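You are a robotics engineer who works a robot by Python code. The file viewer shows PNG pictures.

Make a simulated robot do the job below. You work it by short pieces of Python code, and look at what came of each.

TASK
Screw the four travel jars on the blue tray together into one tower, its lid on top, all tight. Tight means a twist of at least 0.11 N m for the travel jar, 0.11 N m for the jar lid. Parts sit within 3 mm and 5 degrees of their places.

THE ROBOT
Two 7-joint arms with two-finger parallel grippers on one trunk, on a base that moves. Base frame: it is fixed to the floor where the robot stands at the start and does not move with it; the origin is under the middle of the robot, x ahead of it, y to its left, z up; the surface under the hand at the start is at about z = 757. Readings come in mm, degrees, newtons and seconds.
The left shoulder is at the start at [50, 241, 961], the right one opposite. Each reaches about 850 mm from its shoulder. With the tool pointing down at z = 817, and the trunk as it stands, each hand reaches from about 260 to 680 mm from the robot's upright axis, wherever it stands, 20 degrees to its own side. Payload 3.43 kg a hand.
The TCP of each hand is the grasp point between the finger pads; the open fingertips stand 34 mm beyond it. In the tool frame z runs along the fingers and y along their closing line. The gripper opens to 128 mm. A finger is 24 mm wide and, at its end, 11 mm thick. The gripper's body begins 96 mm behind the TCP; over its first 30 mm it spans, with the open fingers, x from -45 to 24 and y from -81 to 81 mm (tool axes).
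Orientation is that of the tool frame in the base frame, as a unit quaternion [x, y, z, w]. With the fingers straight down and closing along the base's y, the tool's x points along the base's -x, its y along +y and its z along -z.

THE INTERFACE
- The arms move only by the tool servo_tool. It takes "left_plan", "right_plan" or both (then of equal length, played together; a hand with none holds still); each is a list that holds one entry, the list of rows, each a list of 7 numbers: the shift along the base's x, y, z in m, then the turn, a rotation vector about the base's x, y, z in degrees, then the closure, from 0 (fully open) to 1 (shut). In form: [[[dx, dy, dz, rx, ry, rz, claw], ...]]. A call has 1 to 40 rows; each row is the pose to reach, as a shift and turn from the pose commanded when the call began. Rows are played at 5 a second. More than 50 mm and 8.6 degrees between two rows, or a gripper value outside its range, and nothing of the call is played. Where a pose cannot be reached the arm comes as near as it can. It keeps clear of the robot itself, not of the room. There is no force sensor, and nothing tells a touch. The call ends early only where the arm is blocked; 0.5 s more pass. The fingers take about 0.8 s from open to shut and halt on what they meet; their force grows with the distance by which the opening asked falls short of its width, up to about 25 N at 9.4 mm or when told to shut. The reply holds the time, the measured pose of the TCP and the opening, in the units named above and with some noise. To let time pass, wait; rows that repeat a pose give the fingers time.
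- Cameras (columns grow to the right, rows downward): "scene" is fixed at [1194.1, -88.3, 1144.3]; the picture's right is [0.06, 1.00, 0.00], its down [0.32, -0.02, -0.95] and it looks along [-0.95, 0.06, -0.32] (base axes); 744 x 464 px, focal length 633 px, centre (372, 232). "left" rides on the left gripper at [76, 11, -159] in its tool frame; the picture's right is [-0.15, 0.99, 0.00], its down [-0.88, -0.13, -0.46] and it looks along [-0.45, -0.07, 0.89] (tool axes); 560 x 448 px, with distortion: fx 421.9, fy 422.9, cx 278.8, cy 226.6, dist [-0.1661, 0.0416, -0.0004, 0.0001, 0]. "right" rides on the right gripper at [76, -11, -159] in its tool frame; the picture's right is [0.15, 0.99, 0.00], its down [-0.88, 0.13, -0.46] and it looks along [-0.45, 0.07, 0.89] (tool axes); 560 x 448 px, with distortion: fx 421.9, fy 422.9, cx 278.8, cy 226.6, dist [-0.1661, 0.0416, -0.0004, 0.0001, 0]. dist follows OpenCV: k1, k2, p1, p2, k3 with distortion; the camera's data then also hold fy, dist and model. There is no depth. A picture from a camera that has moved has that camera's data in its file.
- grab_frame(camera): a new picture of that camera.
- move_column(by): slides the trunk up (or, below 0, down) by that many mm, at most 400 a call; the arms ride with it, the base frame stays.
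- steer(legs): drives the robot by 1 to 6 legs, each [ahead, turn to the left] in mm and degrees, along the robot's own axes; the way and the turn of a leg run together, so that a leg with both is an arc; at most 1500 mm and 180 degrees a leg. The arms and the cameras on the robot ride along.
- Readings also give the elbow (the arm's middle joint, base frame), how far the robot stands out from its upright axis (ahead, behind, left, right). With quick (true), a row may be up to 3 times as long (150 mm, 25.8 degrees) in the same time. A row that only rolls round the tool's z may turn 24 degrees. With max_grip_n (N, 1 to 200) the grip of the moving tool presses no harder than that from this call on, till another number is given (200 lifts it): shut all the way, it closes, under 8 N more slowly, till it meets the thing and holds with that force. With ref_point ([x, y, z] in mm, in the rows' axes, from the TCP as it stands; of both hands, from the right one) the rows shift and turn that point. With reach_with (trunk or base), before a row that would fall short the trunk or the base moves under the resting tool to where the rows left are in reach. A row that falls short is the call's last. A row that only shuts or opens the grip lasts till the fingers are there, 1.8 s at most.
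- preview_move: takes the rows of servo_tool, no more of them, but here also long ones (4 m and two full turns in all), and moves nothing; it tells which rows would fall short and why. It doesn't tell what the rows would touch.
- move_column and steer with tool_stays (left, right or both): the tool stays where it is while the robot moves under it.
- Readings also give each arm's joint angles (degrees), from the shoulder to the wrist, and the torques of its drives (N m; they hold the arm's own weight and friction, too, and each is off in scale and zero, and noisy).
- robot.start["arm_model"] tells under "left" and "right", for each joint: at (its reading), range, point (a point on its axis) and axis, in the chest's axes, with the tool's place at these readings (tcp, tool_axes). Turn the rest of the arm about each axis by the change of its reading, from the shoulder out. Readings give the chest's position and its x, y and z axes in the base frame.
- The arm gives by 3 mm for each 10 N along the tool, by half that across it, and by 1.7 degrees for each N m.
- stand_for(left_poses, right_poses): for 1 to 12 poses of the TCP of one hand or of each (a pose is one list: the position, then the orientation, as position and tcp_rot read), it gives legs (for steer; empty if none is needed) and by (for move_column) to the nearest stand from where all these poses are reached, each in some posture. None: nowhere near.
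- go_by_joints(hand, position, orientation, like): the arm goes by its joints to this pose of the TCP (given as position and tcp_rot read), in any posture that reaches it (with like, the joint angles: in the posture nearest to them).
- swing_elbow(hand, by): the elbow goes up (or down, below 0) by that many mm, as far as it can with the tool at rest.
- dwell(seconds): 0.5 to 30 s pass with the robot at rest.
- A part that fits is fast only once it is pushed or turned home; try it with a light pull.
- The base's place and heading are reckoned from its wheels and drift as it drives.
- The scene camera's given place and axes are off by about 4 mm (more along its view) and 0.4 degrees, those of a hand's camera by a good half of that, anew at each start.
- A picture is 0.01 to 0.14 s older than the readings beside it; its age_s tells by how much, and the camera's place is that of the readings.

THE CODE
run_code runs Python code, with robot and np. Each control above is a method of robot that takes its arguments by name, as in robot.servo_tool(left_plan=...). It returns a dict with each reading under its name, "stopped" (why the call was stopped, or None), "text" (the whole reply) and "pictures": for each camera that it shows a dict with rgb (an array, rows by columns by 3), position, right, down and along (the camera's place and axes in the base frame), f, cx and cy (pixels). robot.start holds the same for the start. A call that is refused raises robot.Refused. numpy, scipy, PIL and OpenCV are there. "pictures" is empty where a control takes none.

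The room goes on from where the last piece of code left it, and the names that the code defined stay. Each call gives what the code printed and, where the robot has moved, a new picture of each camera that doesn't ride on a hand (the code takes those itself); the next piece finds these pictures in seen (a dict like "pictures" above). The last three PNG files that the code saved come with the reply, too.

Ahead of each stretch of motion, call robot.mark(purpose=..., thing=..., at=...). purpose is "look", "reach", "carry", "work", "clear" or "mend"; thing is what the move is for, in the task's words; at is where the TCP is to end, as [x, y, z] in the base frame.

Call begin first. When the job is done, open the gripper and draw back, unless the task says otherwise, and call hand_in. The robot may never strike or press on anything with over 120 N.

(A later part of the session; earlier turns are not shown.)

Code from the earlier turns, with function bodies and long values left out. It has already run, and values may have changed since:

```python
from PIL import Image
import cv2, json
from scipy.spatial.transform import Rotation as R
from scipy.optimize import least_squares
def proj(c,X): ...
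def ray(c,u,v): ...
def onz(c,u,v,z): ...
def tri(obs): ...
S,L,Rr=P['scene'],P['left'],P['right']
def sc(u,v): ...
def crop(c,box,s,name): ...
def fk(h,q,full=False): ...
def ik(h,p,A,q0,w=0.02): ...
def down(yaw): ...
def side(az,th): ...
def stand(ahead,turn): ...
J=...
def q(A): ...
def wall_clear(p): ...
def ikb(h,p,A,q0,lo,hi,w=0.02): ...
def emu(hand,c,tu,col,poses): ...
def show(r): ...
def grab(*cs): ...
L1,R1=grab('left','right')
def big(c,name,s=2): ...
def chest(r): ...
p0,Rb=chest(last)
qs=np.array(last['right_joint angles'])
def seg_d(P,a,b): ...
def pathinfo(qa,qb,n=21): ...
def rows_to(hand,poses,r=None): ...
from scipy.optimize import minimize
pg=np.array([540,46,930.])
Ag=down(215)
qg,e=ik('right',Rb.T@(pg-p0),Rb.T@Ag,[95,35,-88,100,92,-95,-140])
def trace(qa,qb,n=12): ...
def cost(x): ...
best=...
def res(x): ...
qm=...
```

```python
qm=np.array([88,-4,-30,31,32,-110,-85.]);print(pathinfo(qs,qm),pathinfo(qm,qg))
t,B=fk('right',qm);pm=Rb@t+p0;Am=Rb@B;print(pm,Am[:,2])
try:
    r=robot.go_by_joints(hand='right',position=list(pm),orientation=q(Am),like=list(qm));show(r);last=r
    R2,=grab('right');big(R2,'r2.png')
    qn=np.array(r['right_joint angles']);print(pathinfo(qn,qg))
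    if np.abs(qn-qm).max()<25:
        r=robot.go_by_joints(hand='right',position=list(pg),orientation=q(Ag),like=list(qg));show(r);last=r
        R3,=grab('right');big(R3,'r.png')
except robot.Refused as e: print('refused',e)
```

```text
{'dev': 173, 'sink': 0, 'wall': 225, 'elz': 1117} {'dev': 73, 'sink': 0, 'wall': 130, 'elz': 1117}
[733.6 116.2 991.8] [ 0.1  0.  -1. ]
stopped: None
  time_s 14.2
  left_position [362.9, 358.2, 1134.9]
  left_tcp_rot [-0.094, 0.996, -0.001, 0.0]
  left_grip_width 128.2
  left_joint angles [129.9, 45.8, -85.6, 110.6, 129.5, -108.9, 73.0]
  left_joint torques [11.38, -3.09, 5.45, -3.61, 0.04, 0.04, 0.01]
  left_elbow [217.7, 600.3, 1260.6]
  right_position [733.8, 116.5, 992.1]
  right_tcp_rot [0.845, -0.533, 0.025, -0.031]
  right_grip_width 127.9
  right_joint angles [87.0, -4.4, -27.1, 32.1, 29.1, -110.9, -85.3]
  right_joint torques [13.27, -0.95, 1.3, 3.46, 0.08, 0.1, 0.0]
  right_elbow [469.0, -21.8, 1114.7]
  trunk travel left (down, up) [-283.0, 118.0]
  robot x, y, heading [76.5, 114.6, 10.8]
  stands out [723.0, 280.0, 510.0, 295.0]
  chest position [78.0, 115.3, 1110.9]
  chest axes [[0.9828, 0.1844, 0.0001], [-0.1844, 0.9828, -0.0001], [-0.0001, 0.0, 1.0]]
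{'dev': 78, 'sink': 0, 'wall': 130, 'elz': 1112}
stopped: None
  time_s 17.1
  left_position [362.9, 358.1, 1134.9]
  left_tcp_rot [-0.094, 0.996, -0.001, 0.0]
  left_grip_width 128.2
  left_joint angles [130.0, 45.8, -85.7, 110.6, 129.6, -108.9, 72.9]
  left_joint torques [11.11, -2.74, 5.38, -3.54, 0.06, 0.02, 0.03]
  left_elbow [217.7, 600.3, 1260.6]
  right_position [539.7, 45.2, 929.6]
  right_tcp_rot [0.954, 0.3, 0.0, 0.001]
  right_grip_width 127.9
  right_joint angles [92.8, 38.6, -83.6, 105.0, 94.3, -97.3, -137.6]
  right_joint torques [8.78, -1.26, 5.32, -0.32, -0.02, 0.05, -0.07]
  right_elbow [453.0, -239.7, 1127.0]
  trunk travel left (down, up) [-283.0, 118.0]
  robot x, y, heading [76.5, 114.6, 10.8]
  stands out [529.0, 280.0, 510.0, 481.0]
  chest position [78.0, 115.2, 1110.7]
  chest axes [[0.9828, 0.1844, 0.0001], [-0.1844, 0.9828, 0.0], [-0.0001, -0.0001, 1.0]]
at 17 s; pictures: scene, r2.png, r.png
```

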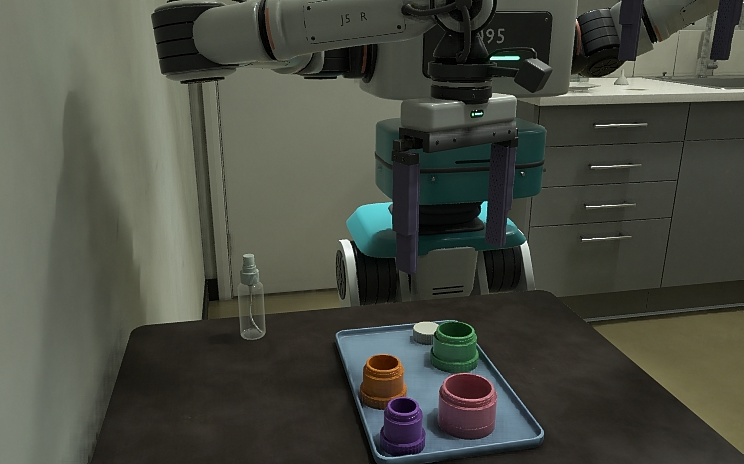

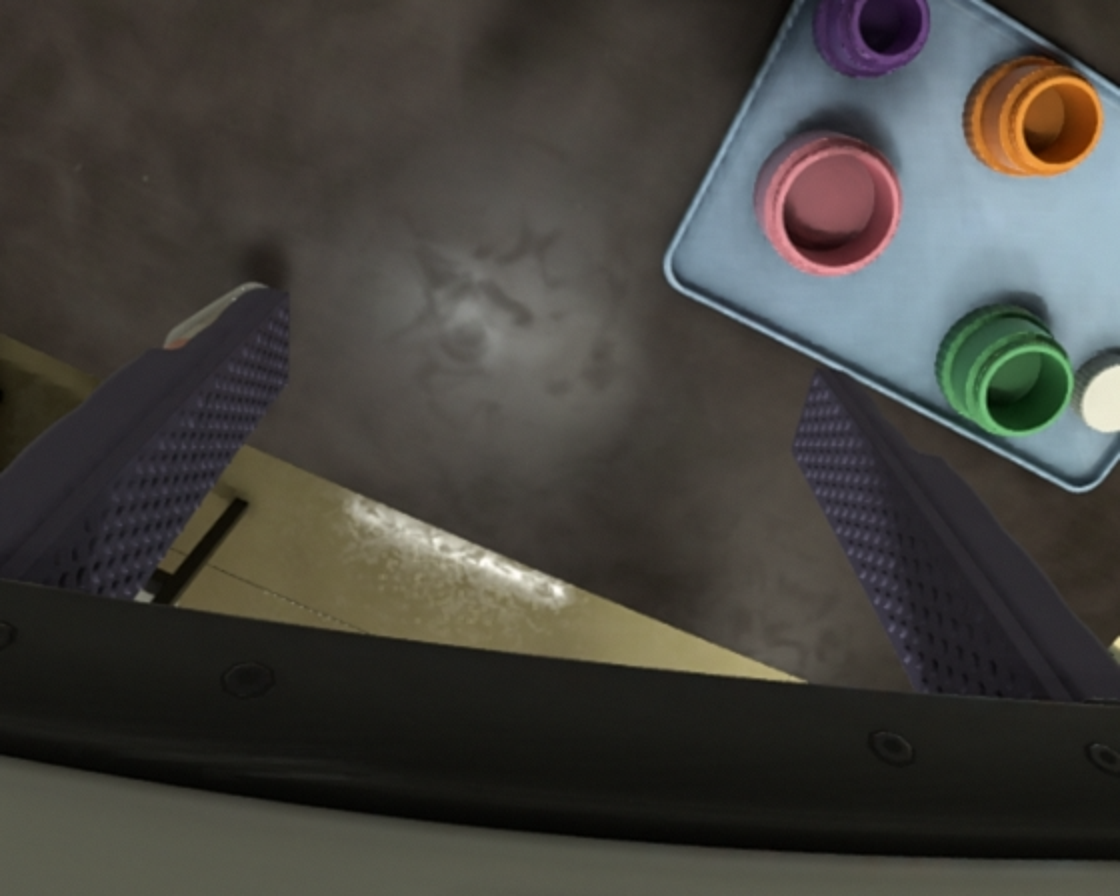

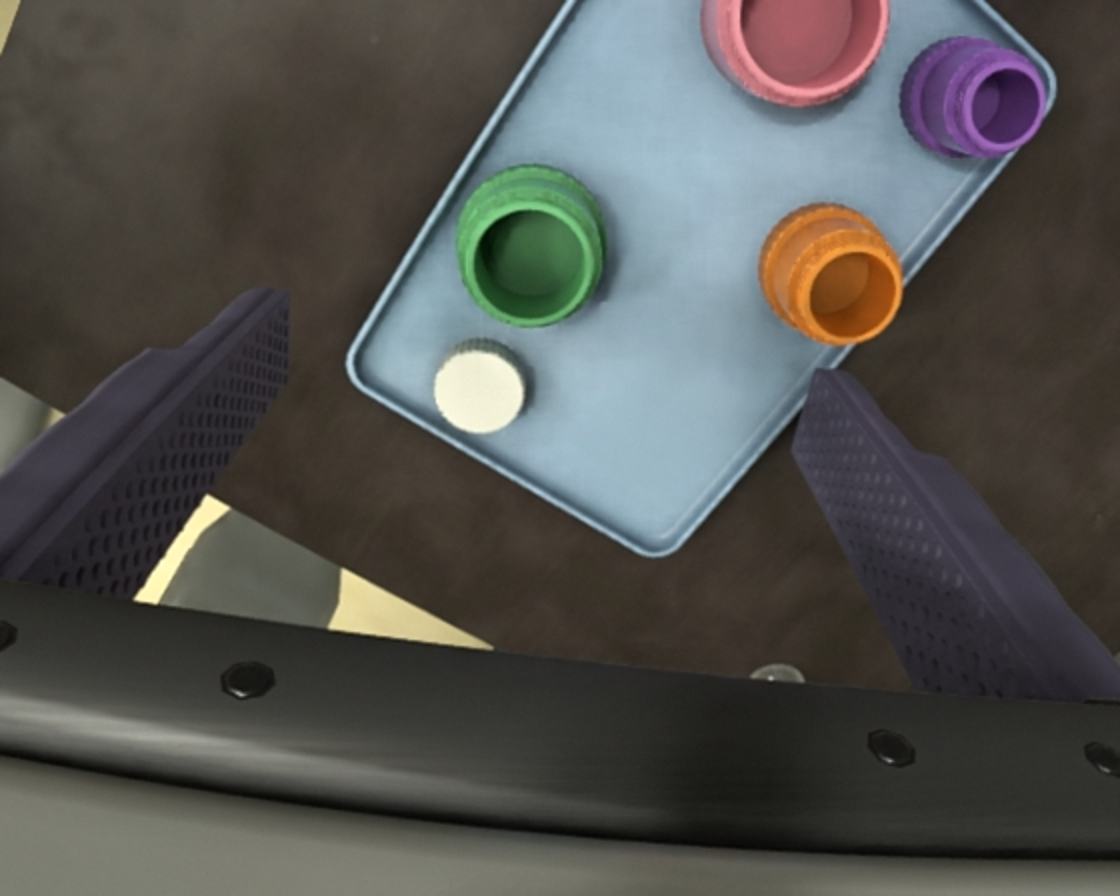

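```python
from scipy.ndimage import map_coordinates, gaussian_filter, gaussian_filter1d
def circ(c3,r,ang): return np.stack([c3[0]+r*np.cos(ang),c3[1]+r*np.sin(ang),np.full(len(ang),c3[2])],1)
def adj(c,d):
    M=np.stack([c['right'],c['down'],c['along']],1);U,_,Vt=np.linalg.svd(M);M=U@Vt
    M2=M@R.from_rotvec(np.radians(d[3:6])).as_matrix()
    o=dict(c);o['position']=c['position']+M@d[:3];o['right'],o['down'],o['along']=M2.T;return o
def edges(c,c3,r,sign,w=3,n=72,chan=None,arc=None,minG=4):
    ang=np.linspace(0,2*np.pi,n,endpoint=False) if arc is None else np.radians(np.linspace(arc[0],arc[1],n))
    p=proj(c,circ(c3,r,ang));t=proj(c,circ(c3,r,ang+.01))-p;t/=np.linalg.norm(t,axis=1)[:,None]
    nn=np.stack([t[:,1],-t[:,0]],1);nn*=np.sign(((proj(c,circ(c3,r+.3,ang))-p)*nn).sum(1))[:,None]
    g=c['rgb'].astype(float);g=g.mean(2) if chan is None else g@np.array(chan,float)
    s=np.arange(-w-1,w+1.01,.1);out=[];H,W=g.shape
    for a,b in zip(p,nn):
        if not(w+2<a[0]<W-w-2 and w+2<a[1]<H-w-2): continue
        pr=map_coordinates(g,[a[1]+s*b[1]-OFF,a[0]+s*b[0]-OFF],order=1);d=gaussian_filter1d(pr,5,order=1,mode='nearest')*10
        d=np.abs(d) if sign==0 else d*sign
        k=10+np.argmax(d[10:-10])
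        if d[k]>minG and 10<k<len(s)-11: out.append(a+s[k]*b)
    return np.array(out).reshape(-1,2)
OFF=0.5
def rays(c,uv):
    if 'dist' in c:
        K=np.array([[c['f'],0,c['cx']],[0,c['fy'],c['cy']],[0,0,1]])
        xy=cv2.undistortPointsIter(uv.reshape(-1,1,2).astype(float),K,np.array(c['dist']),None,None,(3,50,1e-9))[:,0]
    else: xy=(uv-[c['cx'],c['cy']])/c['f']
    return xy[:,:1]*c['right']+xy[:,1:]*c['down']+c['along']
def cres(c,uv,c3,r):
    d=rays(c,uv);X=c['position']+d*((c3[2]-c['position'][2])/d[:,2])[:,None]
    ang=np.arctan2(X[:,1]-c3[1],X[:,0]-c3[0]);p=proj(c,circ(c3,r,ang));t=proj(c,circ(c3,r,ang+.001))-p;t/=np.linalg.norm(t,axis=1)[:,None]
    e=uv-p;return e[:,0]*t[:,1]-e[:,1]*t[:,0]
S0=dict(S);S0['rgb']=np.mean([grab('scene')[0]['rgb'] for i in range(4)],0).astype(np.uint8)
R3['rgb']=np.mean([grab('right')[0]['rgb'] for i in range(3)],0).astype(np.uint8)
views=dict(S=(S0,'S'),R1=(R1,'R'),R2=(R2,'R'),R3=(R3,'R'))
seed={('S','lid'):(320+640/6,300+166/6),('S','green'):(320+813/6,300+178/6),('S','purple'):(320+499/6,300+630/6),('S','orange'):(320+382/6,300+374/6),('S','pink'):(320+890/6,300+518/6),
('R1','lid'):(215+779/7,150/7),('R1','green'):(215+803/7,478/7),('R1','orange'):(215+273/7,665/7),('R1','purple'):(215+220/7,1040/7),('R1','pink'):(215+562/7,1005/7),
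('R2','pink'):(836/2,208/2),('R2','orange'):(1059/2,123/2),('R2','green'):(1029/2,387/2),('R2','purple'):(891/2,22/2),
('R3','green'):(532/2,262/2),('R3','lid'):(479/2,391/2),('R3','orange'):(854/2,294/2),('R3','purple'):(1007/2,110/2),('R3','pink'):(811/2,25/2)}
R0=dict(pink=21.,green=17.5,orange=14.,purple=10.7,lid=17.);Z0=dict(pink=803,green=803,orange=803,purple=803,lid=773)
obs=[]
for (v,n),uv in seed.items():
    c=views[v][0];c3=np.r_[onz(c,*uv,Z0[n])];rr=R0[n];sg=-1 if n=='lid' else 1
    for w in(3,2):
        E=edges(c,c3,rr,sg,w=w)
        s=least_squares(lambda x:cres(c,E,[x[0],x[1],c3[2]],x[2]),[c3[0],c3[1],rr],loss='cauchy',f_scale=.3);c3[:2]=s.x[:2];rr=s.x[2]
    E=E[np.abs(s.fun)<.7];obs.append((v,n,E));print(v,n,c3,round(rr,2),len(E),round(np.std(s.fun),2))
```

```text
S lid [471.5  25.7 773. ] 17.64 51 0.61
S green [536.   48.7 803. ] 18.9 66 0.39
S purple [685.7 -28.6 803. ] 12.09 72 0.15
S orange [605.8 -41.  803. ] 15.6 72 0.18
S pink [656.6  39.  803. ] 22.43 72 0.14
R1 lid [477.3  25.8 773. ] 18.13 72 0.13
R1 green [535.6  50.5 803. ] 18.97 72 0.09
R1 orange [607.5 -39.7 803. ] 15.43 72 0.1
R1 purple [687.9 -26.4 803. ] 11.88 72 0.11
R1 pink [657.4  41.8 803. ] 22.39 72 0.14
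R2 pink [658.1  46.4 803. ] 22.85 69 0.22
R2 orange [608.3 -35.5 803. ] 15.83 72 0.1
R2 green [535.9  54.7 803. ] 19.27 72 0.1
R2 purple [688.7 -21.9 803. ] 12.34 46 0.1
R3 green [534.5  53.5 803. ] 19.3 72 0.13
R3 lid [475.1  28.4 773. ] 18.15 71 0.22
R3 orange [606.5 -36.4 803. ] 15.81 72 0.11
R3 purple [686.7 -22.8 803. ] 12.33 72 0.1
R3 pink [656.4  45.3 803. ] 22.89 38 0.11
at 17 s; pictures: none, as the robot has not moved
```

```python
names=['pink','green','orange','purple','lid']
def unpack(x):
    j={n:x[4*i:4*i+4] for i,n in enumerate(names)};return j,dict(S=x[20:26],R=x[26:32],L=x[32:38]),x[38:]
def vcam(v,cal,ex):
    c,k=views[v];c=adj(c,cal[k])
    if k!='S':
        i=list(views).index(v);c=adj(c,ex[6*i:6*i+6])
    return c
def bres(x):
    j,cal,ex=unpack(x);cs={v:vcam(v,cal,ex) for v in views};o=[]
    for v,n,E in obs:
        if v=='S' and n=='lid': continue
        o.append(cres(cs[v],E,j[n][:3],j[n][3])/.5)
    o+=[cal['S']/[6,6,8,.5,.5,.5],cal['R']/[2.5,2.5,2.5,.3,.3,.3],cal['L']/[2.5,2.5,2.5,.3,.3,.3],ex/np.tile([.4,.4,.4,.08,.08,.08],len(views))]
    return np.concatenate(o)
x0=np.r_[np.concatenate([[*J[n],Z0[n],R0[n]+1.5] for n in names]),np.zeros(18+6*len(views))]
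s=least_squares(bres,x0);xb=s.x;JJ,CAL,ex=unpack(xb);np.set_printoptions(precision=2)
print(JJ,CAL,ex.reshape(-1,6),s.cost,len(s.fun))
cov=np.linalg.inv(s.jac.T@s.jac);print(np.sqrt(np.diag(cov))[:20].reshape(5,4))
def overlay(c,circs,box,sc_,name):
    im=np.array(Image.fromarray(c['rgb']).crop(box).resize(((box[2]-box[0])*sc_,(box[3]-box[1])*sc_),Image.BICUBIC))
    for c3,r in circs:
        for p in (proj(c,circ(c3,r,np.linspace(0,2*np.pi,48,endpoint=False)))-box[:2])*sc_:
            if abs(p).max()<1e4: cv2.circle(im,(int(p[0]),int(p[1])),1,(255,255,0),-1)
    Image.fromarray(im).save(name)
cs=[]
for n in names[:4]:
    x,y,z,r=JJ[n];cs+=[([x,y,z],r),([x,y,z-10],r+5.6)]
    if n=='pink': cs+=[([x,y,z-44],r+5.6)]
    else: cs+=[([x,y,z-44],r+9),([x,y,z-32],r+9)]
x,y,z,r=JJ['lid'];cs+=[([x,y,z],r),([x,y,z-13],r)]
overlay(vcam('S',CAL,ex),cs,(350,310,510,460),8,'s.png')
overlay(vcam('R3',CAL,ex),cs,(200,0,540,230),4,'r.png')
```

```text
{'pink': array([657.52,  44.64, 804.24,  22.7 ]), 'green': array([536.08,  53.04, 804.6 ,  19.16]), 'orange': array([607.84, -36.8 , 804.17,  15.73]), 'purple': array([687.91, -23.36, 803.97,  12.24]), 'lid': array([477.79,  28.38, 776.95,  17.97])} {'S': array([ 7.72, -1.57, -8.35,  0.01, -0.42, -0.58]), 'R': array([ 1.43, -0.85, -0.38, -0.1 ,  0.06,  0.04]), 'L': array([ 0.,  0.,  0.,  0.,  0., -0.])} [[ 0.   -0.    0.   -0.    0.   -0.  ]
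 [ 0.04  0.23 -0.02 -0.09  0.05 -0.02]
 [ 0.23 -0.39  0.28  0.07 -0.04  0.03]
 [-0.23  0.14 -0.27  0.01 -0.01 -0.01]] 83.65182701638587 1268
[[0.45 0.44 2.46 0.06]
 [0.45 0.56 2.48 0.05]
 [0.49 0.45 2.48 0.04]
 [0.5  0.47 2.47 0.04]
 [0.5  0.71 2.51 0.06]]
at 17 s; pictures: s.png, r.png
```

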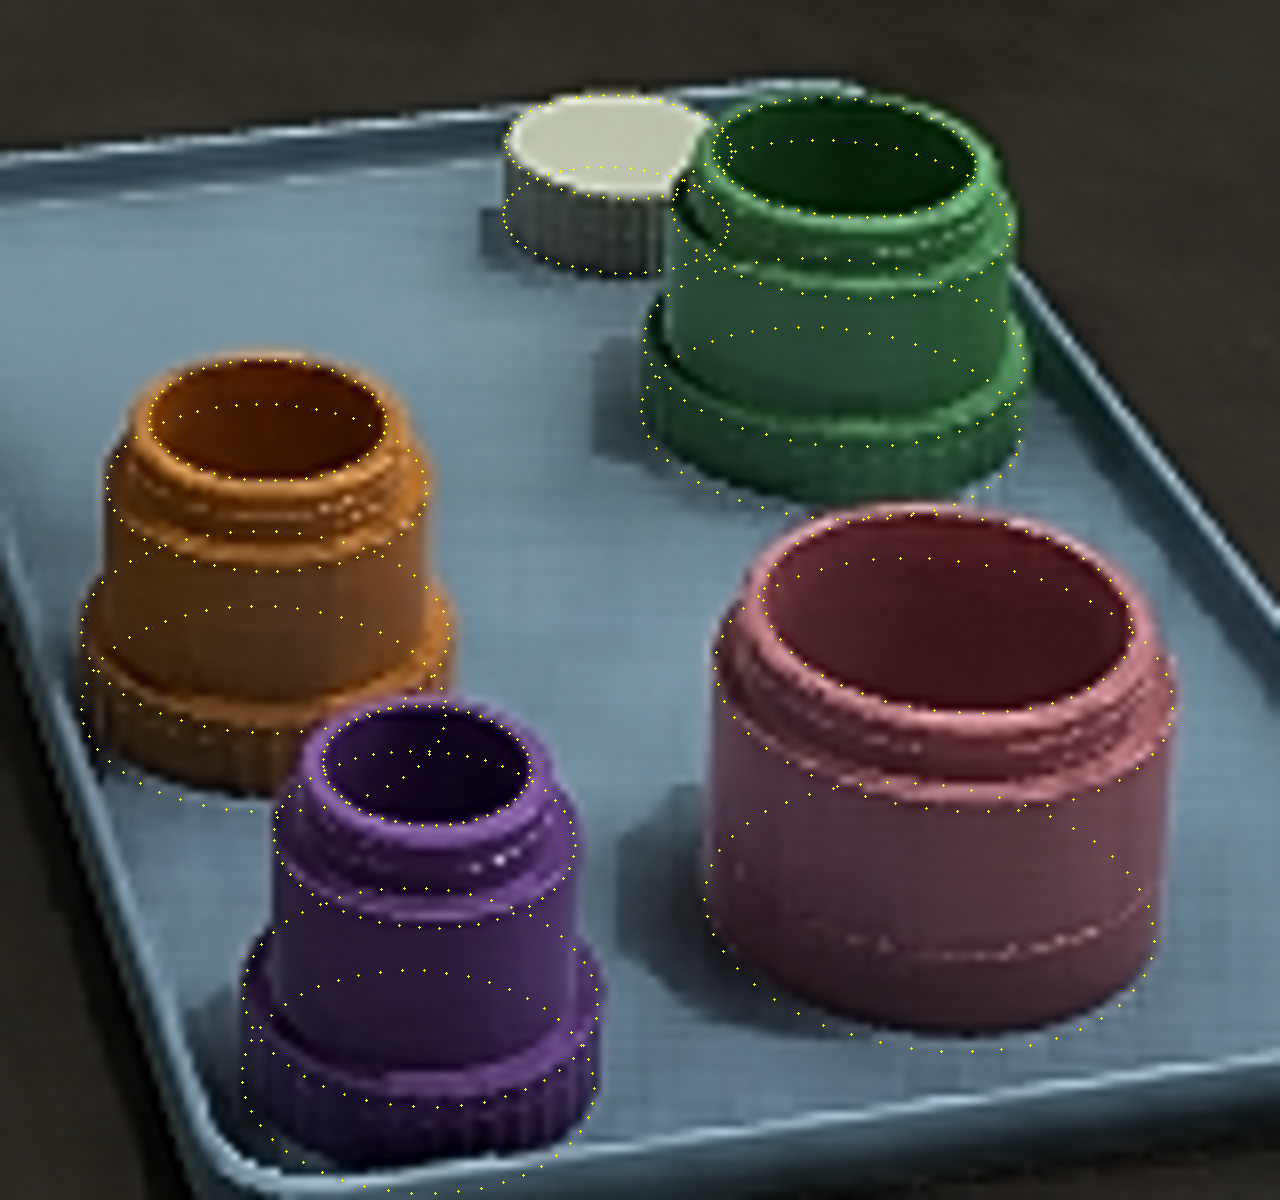

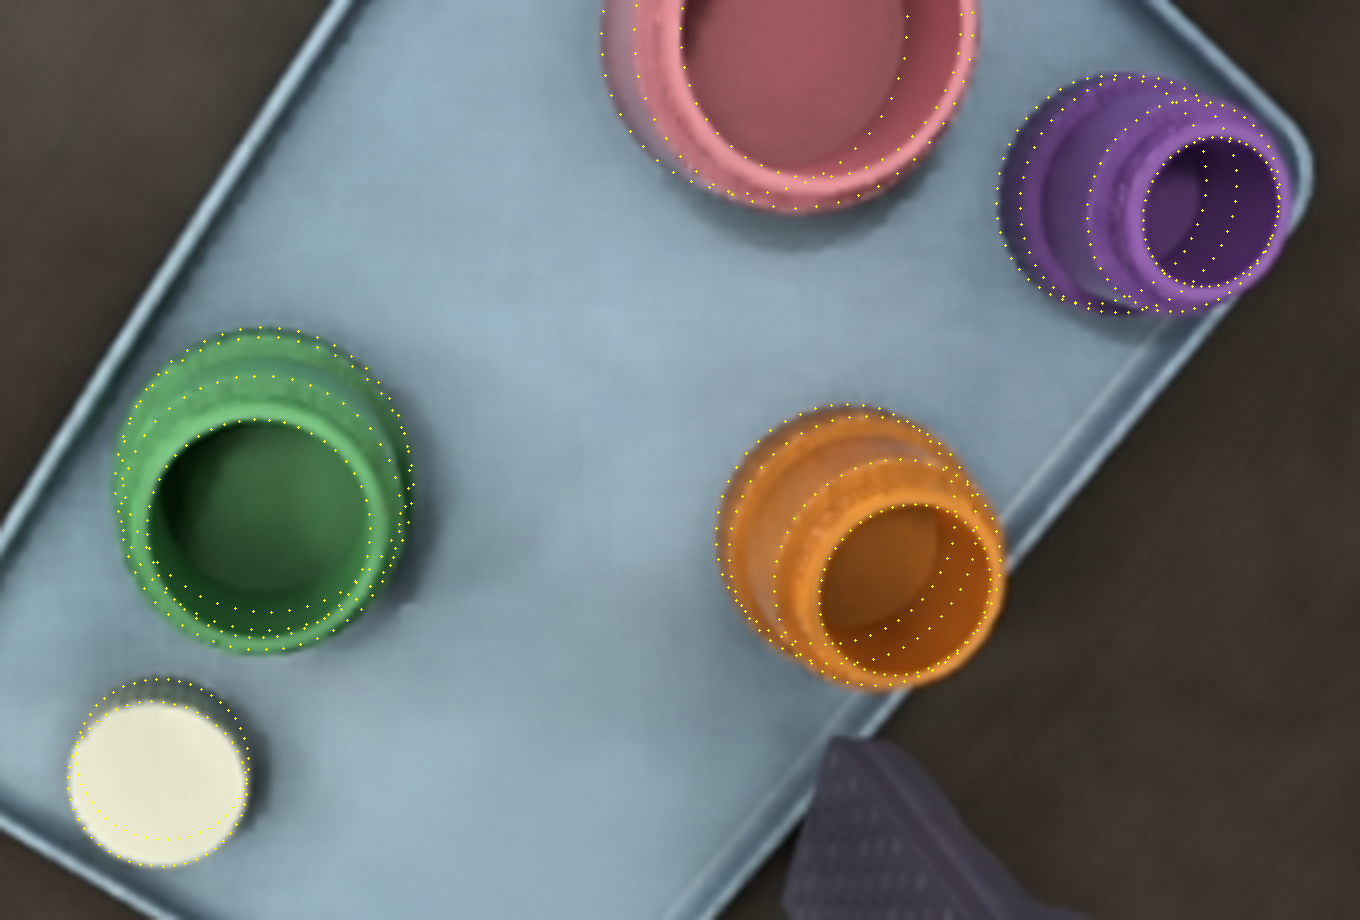

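```python
def pose(r,h): return np.array(r[h+'_position']),R.from_quat(r[h+'_tcp_rot']).as_matrix()
def ovpts(c,pts,box,sc_,name,gam=1.):
    g=(255*(c['rgb']/255.)**gam).astype(np.uint8)
    im=np.array(Image.fromarray(g).crop(box).resize(((box[2]-box[0])*sc_,(box[3]-box[1])*sc_),Image.BICUBIC))
    for p in (proj(c,pts)-box[:2])*sc_:
        if abs(p).max()<1e4: cv2.circle(im,(int(p[0]),int(p[1])),2,(255,255,0),-1)
    Image.fromarray(im).save(name)
def fingerpts(r,h):
    p,A=pose(r,h);w=r[h+'_grip_width']/2
    return np.array([p+A@[x,sy*(w+t),z] for sy in(-1,1) for t in(0,11) for x in(-12,12) for z in(34,24,14,0)])
ovpts(vcam('S',CAL,ex),fingerpts(last,'right'),(380,200,530,290),9,'s.png',.6)
ovpts(vcam('R3',CAL,ex),fingerpts(last,'right'),(60,120,500,280),3,'r.png',.6)
```

```text
at 17 s; pictures: s.png, r.png
```

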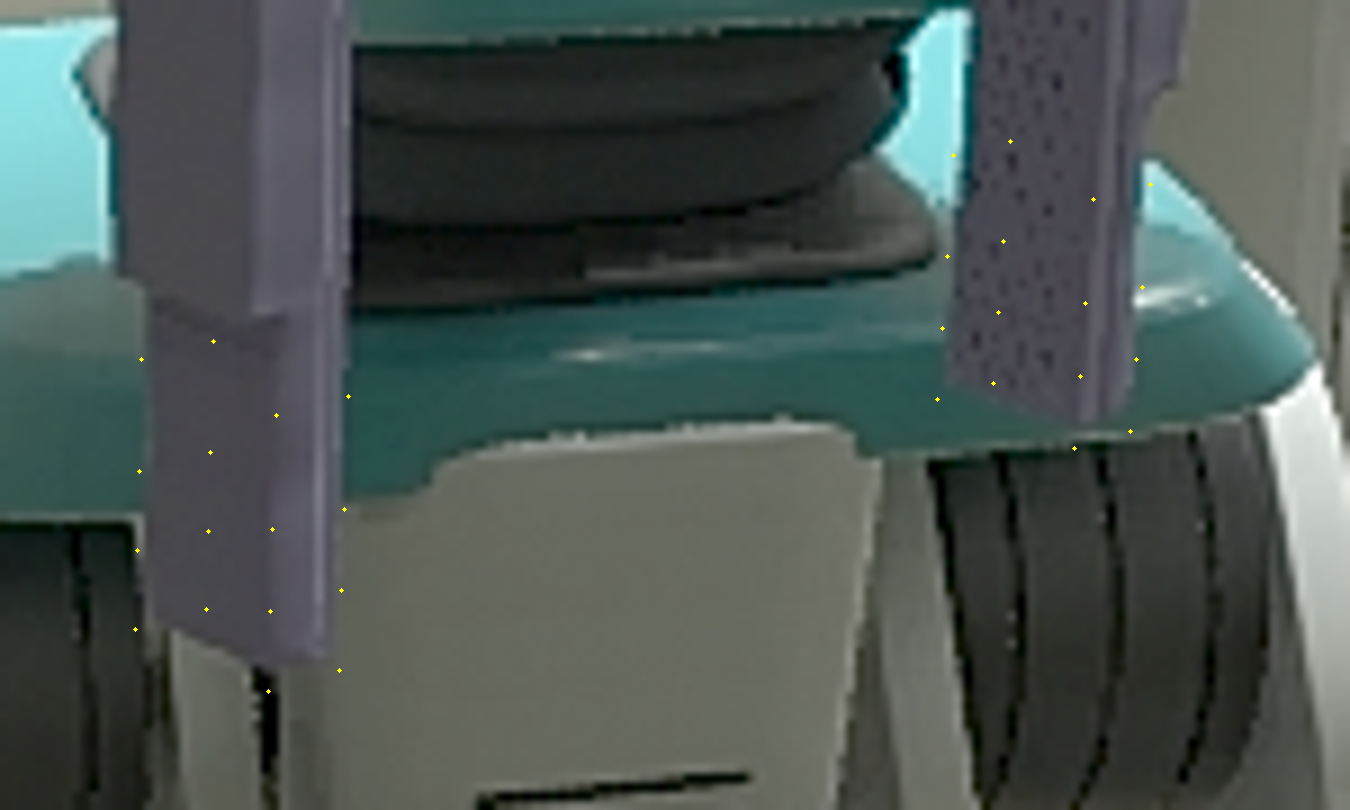

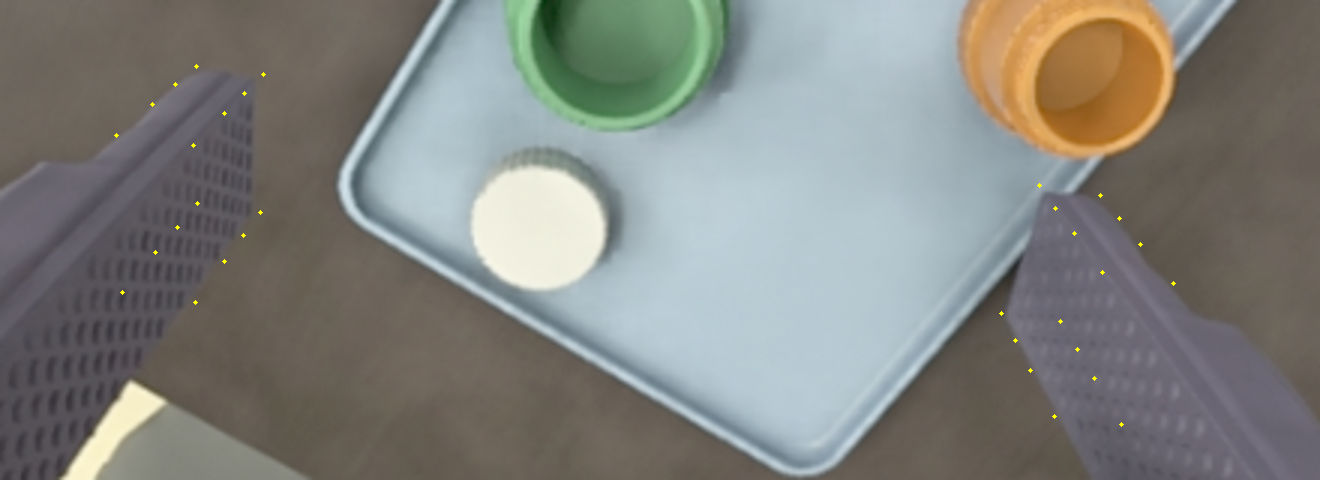

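```python
def bres2(x): return np.r_[bres(x),(x[2]-802.)/.2]
def add_view(v,c,kind,which,guess=None,w0=5):
    global xb
    views[v]=(c,kind);xb=np.r_[xb,np.zeros(38+6*len(views)-len(xb))];j,cal,ex=unpack(xb);cc=vcam(v,cal,ex)
    for n in which:
        c3=j[n][:3].copy();rr=j[n][3];sg=-1 if n=='lid' else 1
        if guess and n in guess: c3=onz(cc,*guess[n],c3[2])
        for w in(w0,3,2):
            E=edges(cc,c3,rr,sg,w=w)
            s=least_squares(lambda x:cres(cc,E,[x[0],x[1],c3[2]],rr),c3[:2],loss='cauchy',f_scale=.4);c3[:2]=s.x
        E=E[np.abs(s.fun)<.8];obs.append((v,n,E));print(v,n,c3,'off',c3[:2]-j[n][:2],len(E),round(np.std(s.fun),2))
def solve():
    global xb,JJ,CAL,ex
    s=least_squares(bres2,xb);xb=s.x;JJ,CAL,ex=unpack(xb);print(JJ,CAL,ex.reshape(-1,6),s.cost,len(s.fun),sep='\n')
solve()
ovpts(L1,np.concatenate([circ(JJ[n][:3],JJ[n][3],np.linspace(0,6.28,30)) for n in names]),(0,130,130,320),6,'l.png')
ovpts(L1,fingerpts(last,'left'),(60,120,500,280),3,'r.png',.6)
```

```text
{'pink': array([657.62,  44.65, 802.01,  22.71]), 'green': array([536.1 ,  53.06, 802.38,  19.17]), 'orange': array([607.91, -36.85, 801.95,  15.74]), 'purple': array([688.03, -23.4 , 801.74,  12.25]), 'lid': array([477.78,  28.39, 774.74,  17.98])}
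{'S': array([ 7.65,  0.43, -8.19,  0.01, -0.42, -0.58]), 'R': array([ 1.47, -1.79,  1.32, -0.1 ,  0.05,  0.04]), 'L': array([ 0.,  0., -0.,  0.,  0., -0.])}
[[ 0.   -0.   -0.    0.   -0.    0.  ]
 [ 0.03  0.25 -0.07 -0.09  0.05 -0.02]
 [ 0.23 -0.39  0.3   0.07 -0.04  0.03]
 [-0.23  0.1  -0.2   0.01 -0.01 -0.01]]
84.06118700806732
1269
at 17 s; pictures: l.png, r.png
```

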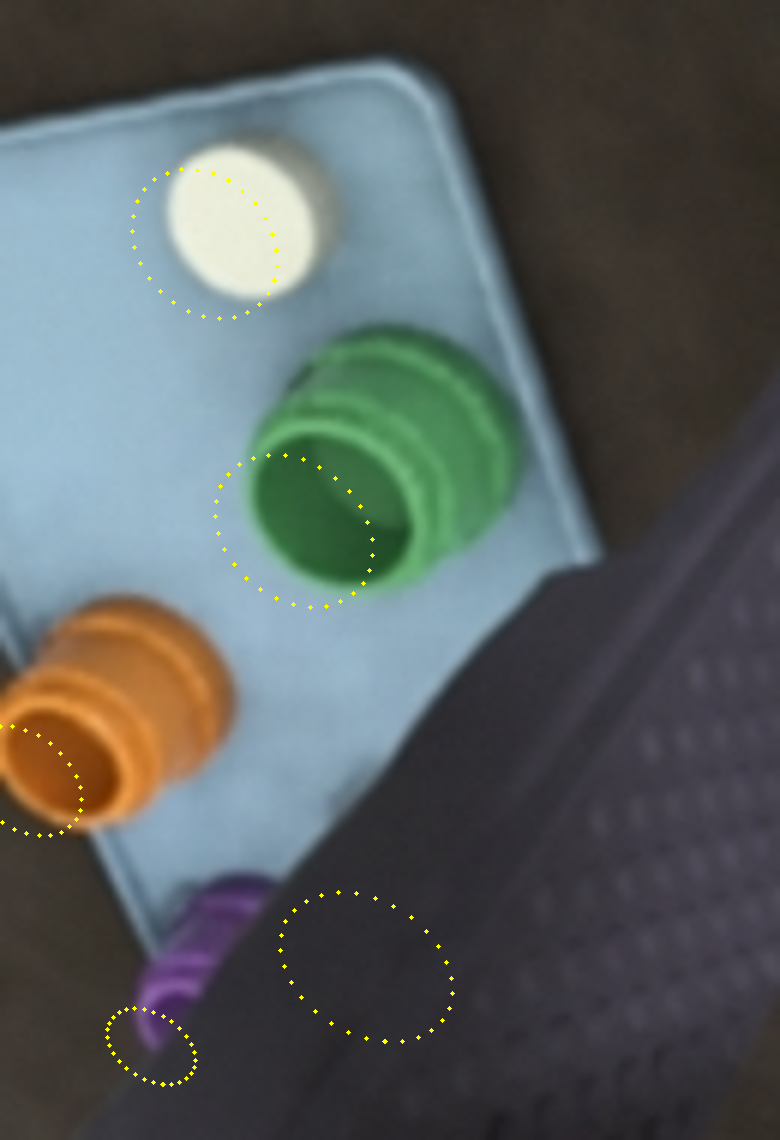

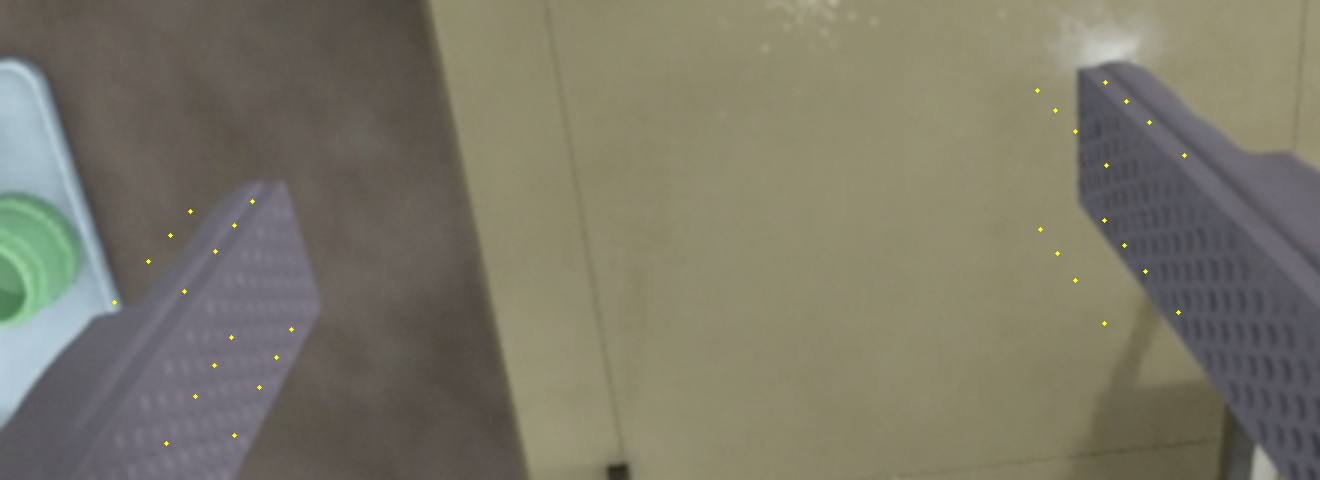

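```python
tipobs={'R3':('right',dict(last),[((253,79),(1,-1)),((252,211),(-1,-1)),((1043,194),(1,1)),((1009,311),(-1,1))]),
        'L1':('left',dict(last),[((286,181),(1,-1)),((321,306),(-1,-1)),((1078,69),(1,1)),((1079,203),(-1,1))])}
def tipres(x):
    j,cal,ex=unpack(x);o=[]
    for v,(h,r,pts) in tipobs.items():
        c=adj(views[v][0],cal[views[v][1]]);p,A=pose(r,h)
        for uv,(sx,sy) in pts: o+=list((proj(c,p+A@[sx*11.2,sy*64,33.5])[0]-(np.array(uv)/3+[60,120]))/.8)
    return np.array(o)
def bres2(x): return np.r_[bres(x),(x[2]-802.)/1.,tipres(x)]
L1['rgb']=np.mean([grab('left')[0]['rgb'] for i in range(3)],0).astype(np.uint8)
add_view('L1',L1,'L',['lid','green'],guess=dict(lid=(242/6,130+222/6),green=(333/6,130+508/6)),w0=3)
solve();print(tipres(xb))
TH=19;AZ=-75
Al=side(AZ,TH);pl=np.r_[JJ['pink'][:2],778]-23*Al[:,2];print(pl)
print(robot.preview_move(left_plan=[rows_to('left',[(pl-70*Al[:,2]+[0,0,10],Al),(pl,Al)])])['text'])
gp=np.r_[JJ['green'][:2],808.5];tw=np.r_[JJ['pink'][:2],842]
seq=[(gp,down(215)),(gp+[0,0,55],down(215)),(tw+[0,0,20],down(215)),(tw,down(215))]
rows=rows_to('right',seq);rows+=[rows[-1][:5]+[-a,0] for a in(80,160,240,320,330)]
print(robot.preview_move(right_plan=[rows])['text'])
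```

```text
L1 lid [472.6   38.69 774.74] off [-5.18 10.3 ] 72 0.12
L1 green [530.45  63.66 802.38] off [-5.65 10.6 ] 54 0.36
{'pink': array([657.3 ,  44.86, 801.74,  22.7 ]), 'green': array([535.79,  53.08, 802.03,  19.17]), 'orange': array([607.72, -36.67, 801.68,  15.73]), 'purple': array([687.78, -23.12, 801.5 ,  12.24]), 'lid': array([477.53,  28.33, 774.38,  17.99])}
{'S': array([ 8.78,  0.41, -7.55, -0.02, -0.5 , -0.59]), 'R': array([ 1.31, -1.13,  2.1 , -0.06,  0.1 , -0.03]), 'L': array([-4.39,  3.04,  1.76, -0.21, -0.42,  0.12])}
[[-0.    0.    0.   -0.   -0.    0.  ]
 [ 0.05  0.14 -0.15 -0.05  0.06 -0.02]
 [ 0.36 -0.48  0.31  0.08 -0.02  0.03]
 [-0.34 -0.18 -0.46  0.04 -0.03 -0.03]
 [-0.18  0.01 -0.03 -0.01 -0.04  0.03]]
102.70456093878866
1417
[ 0.91  0.42  0.4  -0.31 -0.29 -0.23 -1.19  1.37 -0.06  1.    0.32 -0.41 -0.17  0.31  0.12 -0.78]
[651.67  65.86 785.49]
every row is in reach
every row is in reach
at 17 s; pictures: scene
```

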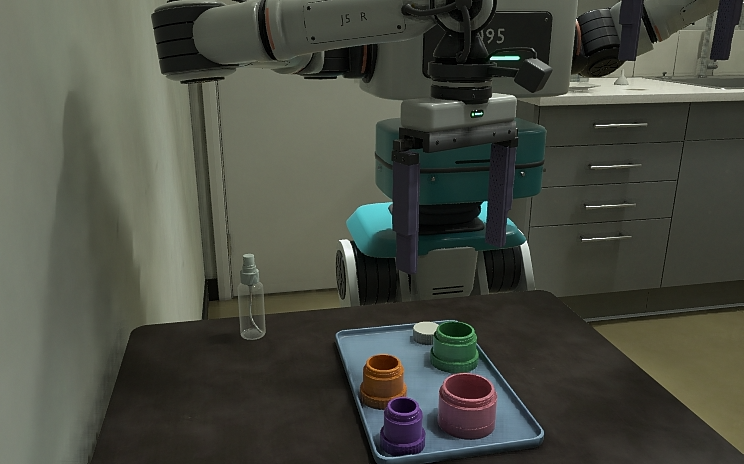

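```python
CMD={'right':[pg.copy(),Ag.copy(),0.],'left':[*pose(last,'left'),0.]}
def claw(w): return float(np.clip(1-w/128,0,1))
def ease(n,a=.2):
    t=(np.arange(n)+.5)/n;v=np.minimum(1,np.minimum(t,1-t)/a+.15);s=np.cumsum(v);return s/s[-1]
def bez(P,s):
    P=[np.array(p,float) for p in P]
    tt=np.linspace(0,1,200);Q=np.array([[p for p in P]]*200)
    while Q.shape[1]>1: Q=Q[:,:-1]*(1-tt[:,None,None])+Q[:,1:]*tt[:,None,None]
    Q=Q[:,0];d=np.r_[0,np.cumsum(np.linalg.norm(np.diff(Q,axis=0),axis=1)+1e-9)];d/=d[-1]
    return np.stack([np.interp(s,d,Q[:,i]) for i in range(3)],1)
def seg(start,p1,A1=None,c1=None,n=10,ctrl=(),yaw=None,rs=(0,1),cs=(0,1),s=None):
    p0_,A0,c0=start;s=ease(n) if s is None else s;Pp=bez([p0_,*ctrl,p1],s)
    rv=np.radians([0,0,yaw]) if yaw is not None else (R.from_matrix(A1@A0.T).as_rotvec() if A1 is not None else np.zeros(3))
    c1=c0 if c1 is None else c1;f=lambda x,ab:float(np.clip((x-ab[0])/(ab[1]-ab[0]),0,1))
    return [[p,R.from_rotvec(rv*f(x,rs)).as_matrix()@A0,c0+(c1-c0)*f(x,cs)] for p,x in zip(Pp,s)]
def mkrows(h,W):
    p,A,_=CMD[h];return [[*map(float,(w[0]-p)/1000),*map(float,R.from_matrix(w[1]@A.T).as_rotvec(degrees=True)),float(w[2])] for w in W]
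LOG=[]
def brief(r):
    print('t',r['time_s'],'stopped',r['stopped'],'chest',r['chest position'])
    for h in('right','left'):
        p,A=pose(r,h);print(' ',h,p,'err',p-CMD[h][0],R.from_matrix(A@CMD[h][1].T).as_rotvec(degrees=True),'w',r[h+'_grip_width'],'q',r[h+'_joint angles'],'tq',r[h+'_joint torques'],'elb',r[h+'_elbow'],round(wall_clear(r[h+'_elbow'])))
def play(right=None,left=None,quiet=False,check=True,**kw):
    global last
    W={h:w for h,w in(('right',right),('left',left)) if w};n=max(map(len,W.values()))
    W={h:w+[w[-1]]*(n-len(w)) for h,w in W.items()};a={h+'_plan':[mkrows(h,w)] for h,w in W.items()}
    if check:
        t=robot.preview_move(**a)['text']
        if 'every row' not in t: raise RuntimeError(t)
    r=robot.servo_tool(**a,**kw);last=r;LOG.append(r)
    for h,w in W.items(): CMD[h]=[np.array(w[-1][0]),w[-1][1].copy(),w[-1][2]]
    if not quiet or r['stopped']: brief(r)
    if r['stopped']: raise RuntimeError(r['text'])
    return r
def avg(cam,k=3):
    ps=[grab(cam)[0] for i in range(k)];c=dict(ps[-1]);c['rgb']=np.mean([p['rgb'] for p in ps],0).round().astype(np.uint8)
    for key in('position','right','down','along'): c[key]=np.mean([p[key] for p in ps],0)
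    return c
pre=pl-62*Al[:,2]+[0,0,6]
print(np.degrees(R.from_matrix(Al@CMD['left'][1].T).magnitude()))
WL=seg(CMD['left'],pre,Al,claw(84),n=22,ctrl=[[500,330,1020],pre-110*Al[:,2]+[0,0,30]],rs=(0,.97),cs=(.2,.8))
gp=np.r_[JJ['green'][:2],808.5]
WR=seg(CMD['right'],gp,None,claw(72),n=16,ctrl=[gp+[0,0,100],gp+[0,0,70]],cs=(0,.5))
robot.mark(purpose='reach',thing='green travel jar (right hand) and pink travel jar (left hand)',at=list(gp))
play(right=WR,left=WL)
L2=avg('left');R4=avg('right');big(L2,'l.png');big(R4,'r.png')
```

```text
112.63961380152172
t 22.7 stopped None chest [75.0, 115.2, 1112.0]
  right [537.   54.3 834.2] err [ 1.21  1.22 25.7 ] [-2.38 -3.51 -0.78] w 72.5 q [84.4, 36.2, -91.2, 106.3, 80.9, -88.7, -133.2] tq [-5.83, 0.29, -6.52, -2.3, 0.2, 3.03, -0.34] elb [459.4, -228.3, 1086.7] 141
  left [634.4 122.6 813.1] err [-2.09  0.11  1.43] [ 0.2  -0.38 -0.04] w 84.2 q [60.1, 17.6, -80.0, 61.4, 140.3, -40.0, 92.1] tq [17.81, -1.55, 6.92, 3.96, 0.68, 0.14, 0.02] elb [329.4, 484.0, 966.4] 863
at 23 s; pictures: scene, l.png, r.png
```

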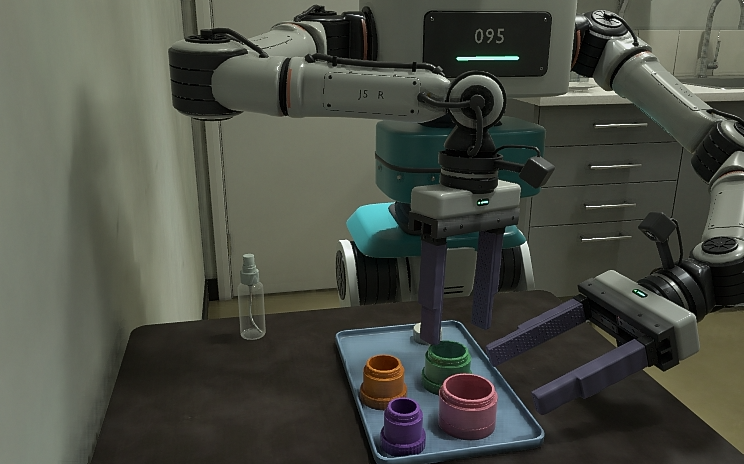

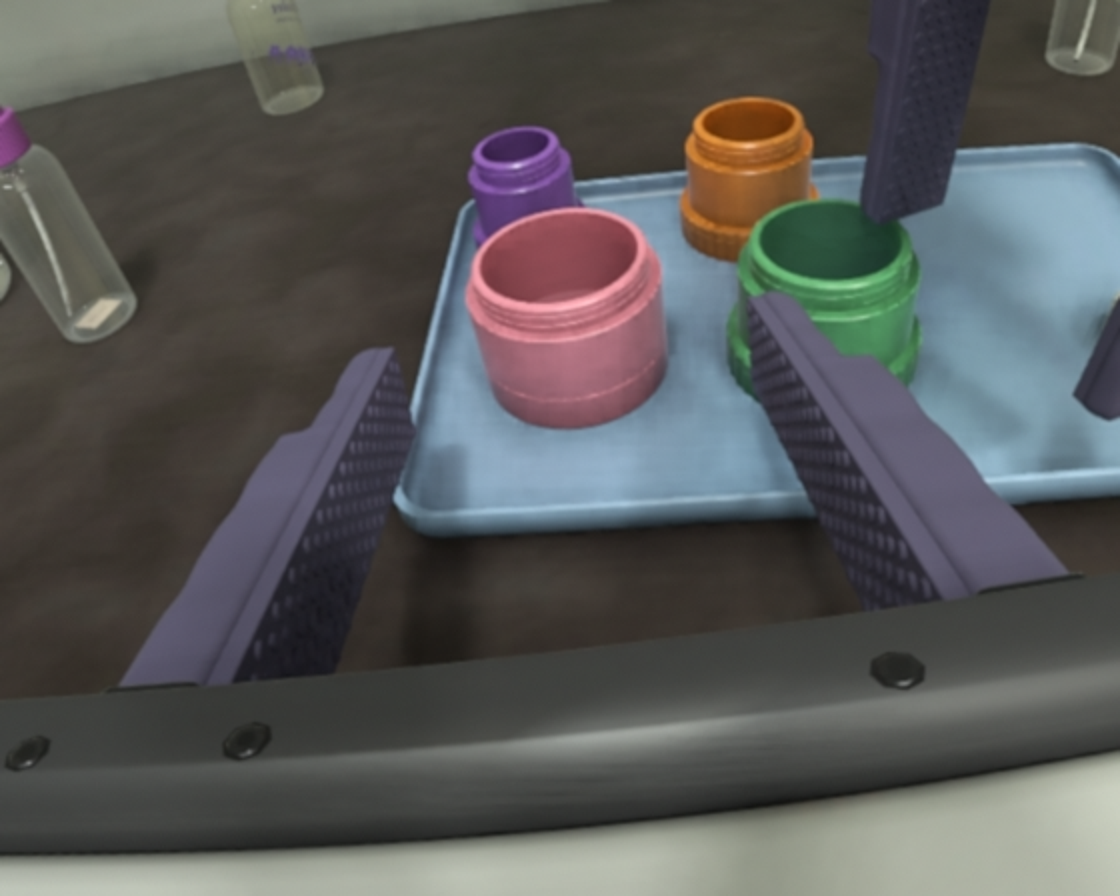

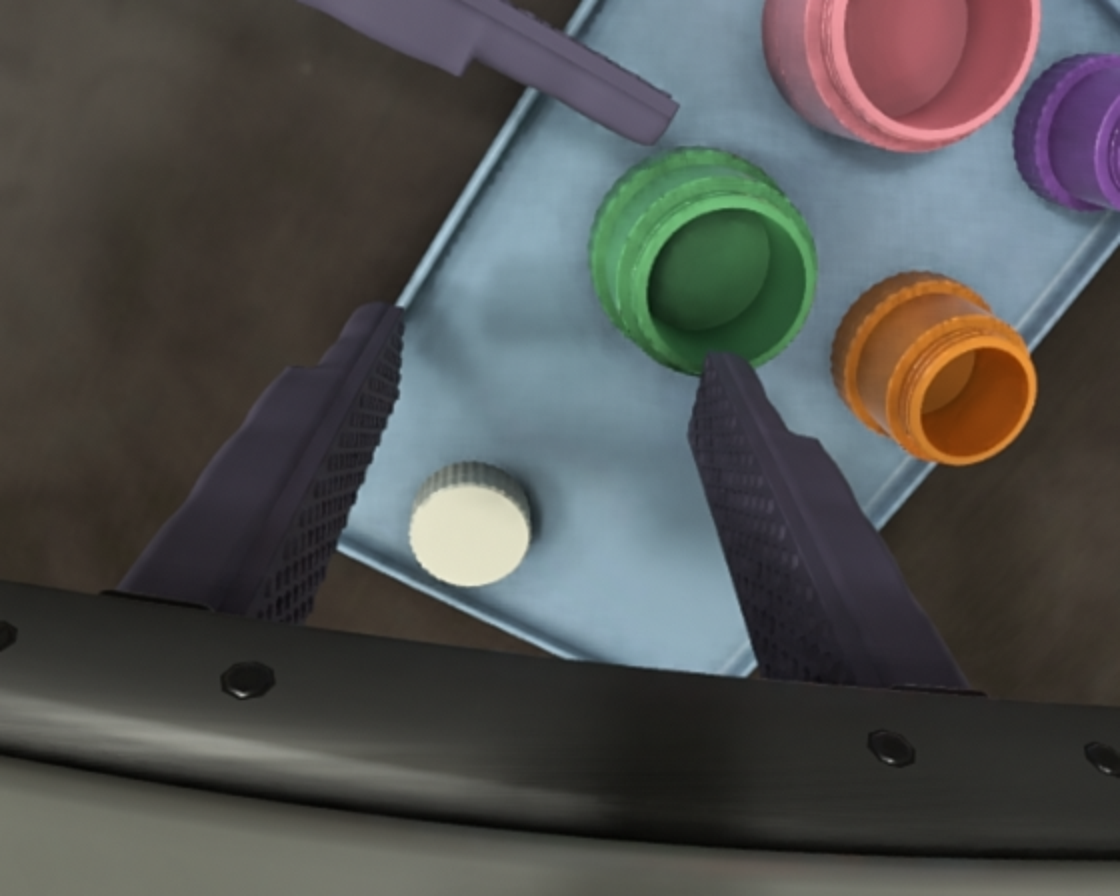

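```python
def fitrim(c,c3,rr,sg=1,ws=(4,3,2),freez=False,**k):
    c3=np.array(c3,float)
    for w in ws:
        E=edges(c,c3,rr,sg,w=w,**k)
        s=least_squares(lambda x:cres(c,E,[x[0],x[1],c3[2]],rr),c3[:2],loss='cauchy',f_scale=.4);c3[:2]=s.x
    ok=np.abs(s.fun)<.8
    return c3,int(ok.sum()),round(float(np.std(s.fun[ok])),2)
cR=adj(R4,CAL['R']);cL=adj(L2,CAL['L'])
g=onz(cR,728/2,280/2,802);print(fitrim(cR,g,19.17),fitrim(cL,g,19.17))
for n in('pink','orange','lid'): print(n,JJ[n][:3],fitrim(cR,JJ[n][:3],JJ[n][3],-1 if n=='lid' else 1))
for n in('pink','orange','purple'): print(n,JJ[n][:3],fitrim(cL,JJ[n][:3],JJ[n][3]))
g=fitrim(cR,g,19.17)[0]
robot.mark(purpose='mend',thing='green travel jar',at=[g[0],g[1],856])
W=seg(CMD['right'],gp+[0,0,40],n=5,s=np.array([.25,.5,.68,.84,1]))
W+=seg(W[-1],[g[0],g[1],858],n=5,ctrl=[gp+[0,0,52]])
play(right=W)
R5=avg('right');big(R5,'r.png');cR=adj(R5,CAL['R']);print(fitrim(cR,g,19.17))
```

```text
(array([583.09,  37.39, 802.  ]), 62, 0.13) (array([585.28,  41.08, 802.  ]), 61, 0.18)
pink [657.3   44.86 801.74] (array([658.19,  45.4 , 801.74]), 40, 0.13)
orange [607.72 -36.67 801.68] (array([608.64, -35.93, 801.68]), 72, 0.09)
lid [477.53  28.33 774.38] (array([478.64,  29.34, 774.38]), 66, 0.32)
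pink [657.3   44.86 801.74] (array([660.09,  49.05, 801.74]), 72, 0.1)
orange [607.72 -36.67 801.68] (array([611.05, -32.14, 801.68]), 72, 0.11)
purple [687.78 -23.12 801.5 ] (array([690.78, -18.94, 801.5 ]), 72, 0.14)
t 25.1 stopped None chest [80.1, 115.3, 1110.2]
  right [583.9  36.9 858.9] err [ 0.81 -0.49  0.9 ] [-0.14  0.07  0.02] w 72.4 q [85.9, 37.6, -87.4, 96.0, 86.8, -90.5, -146.0] tq [9.48, -0.36, 5.71, 0.21, 0.0, 0.02, 0.02] elb [459.9, -236.5, 1094.8] 133
  left [637.5 122.4 810. ] err [ 1.01 -0.09 -1.67] [ 0.12 -0.12  0.07] w 84.2 q [60.1, 17.6, -80.0, 61.5, 140.3, -39.9, 92.2] tq [17.88, -2.06, 6.89, 3.56, 0.68, 0.05, -0.01] elb [329.4, 484.0, 966.4] 863
(array([580.33,  36.88, 802.  ]), 72, 0.16)
at 25 s; pictures: scene, r.png
```

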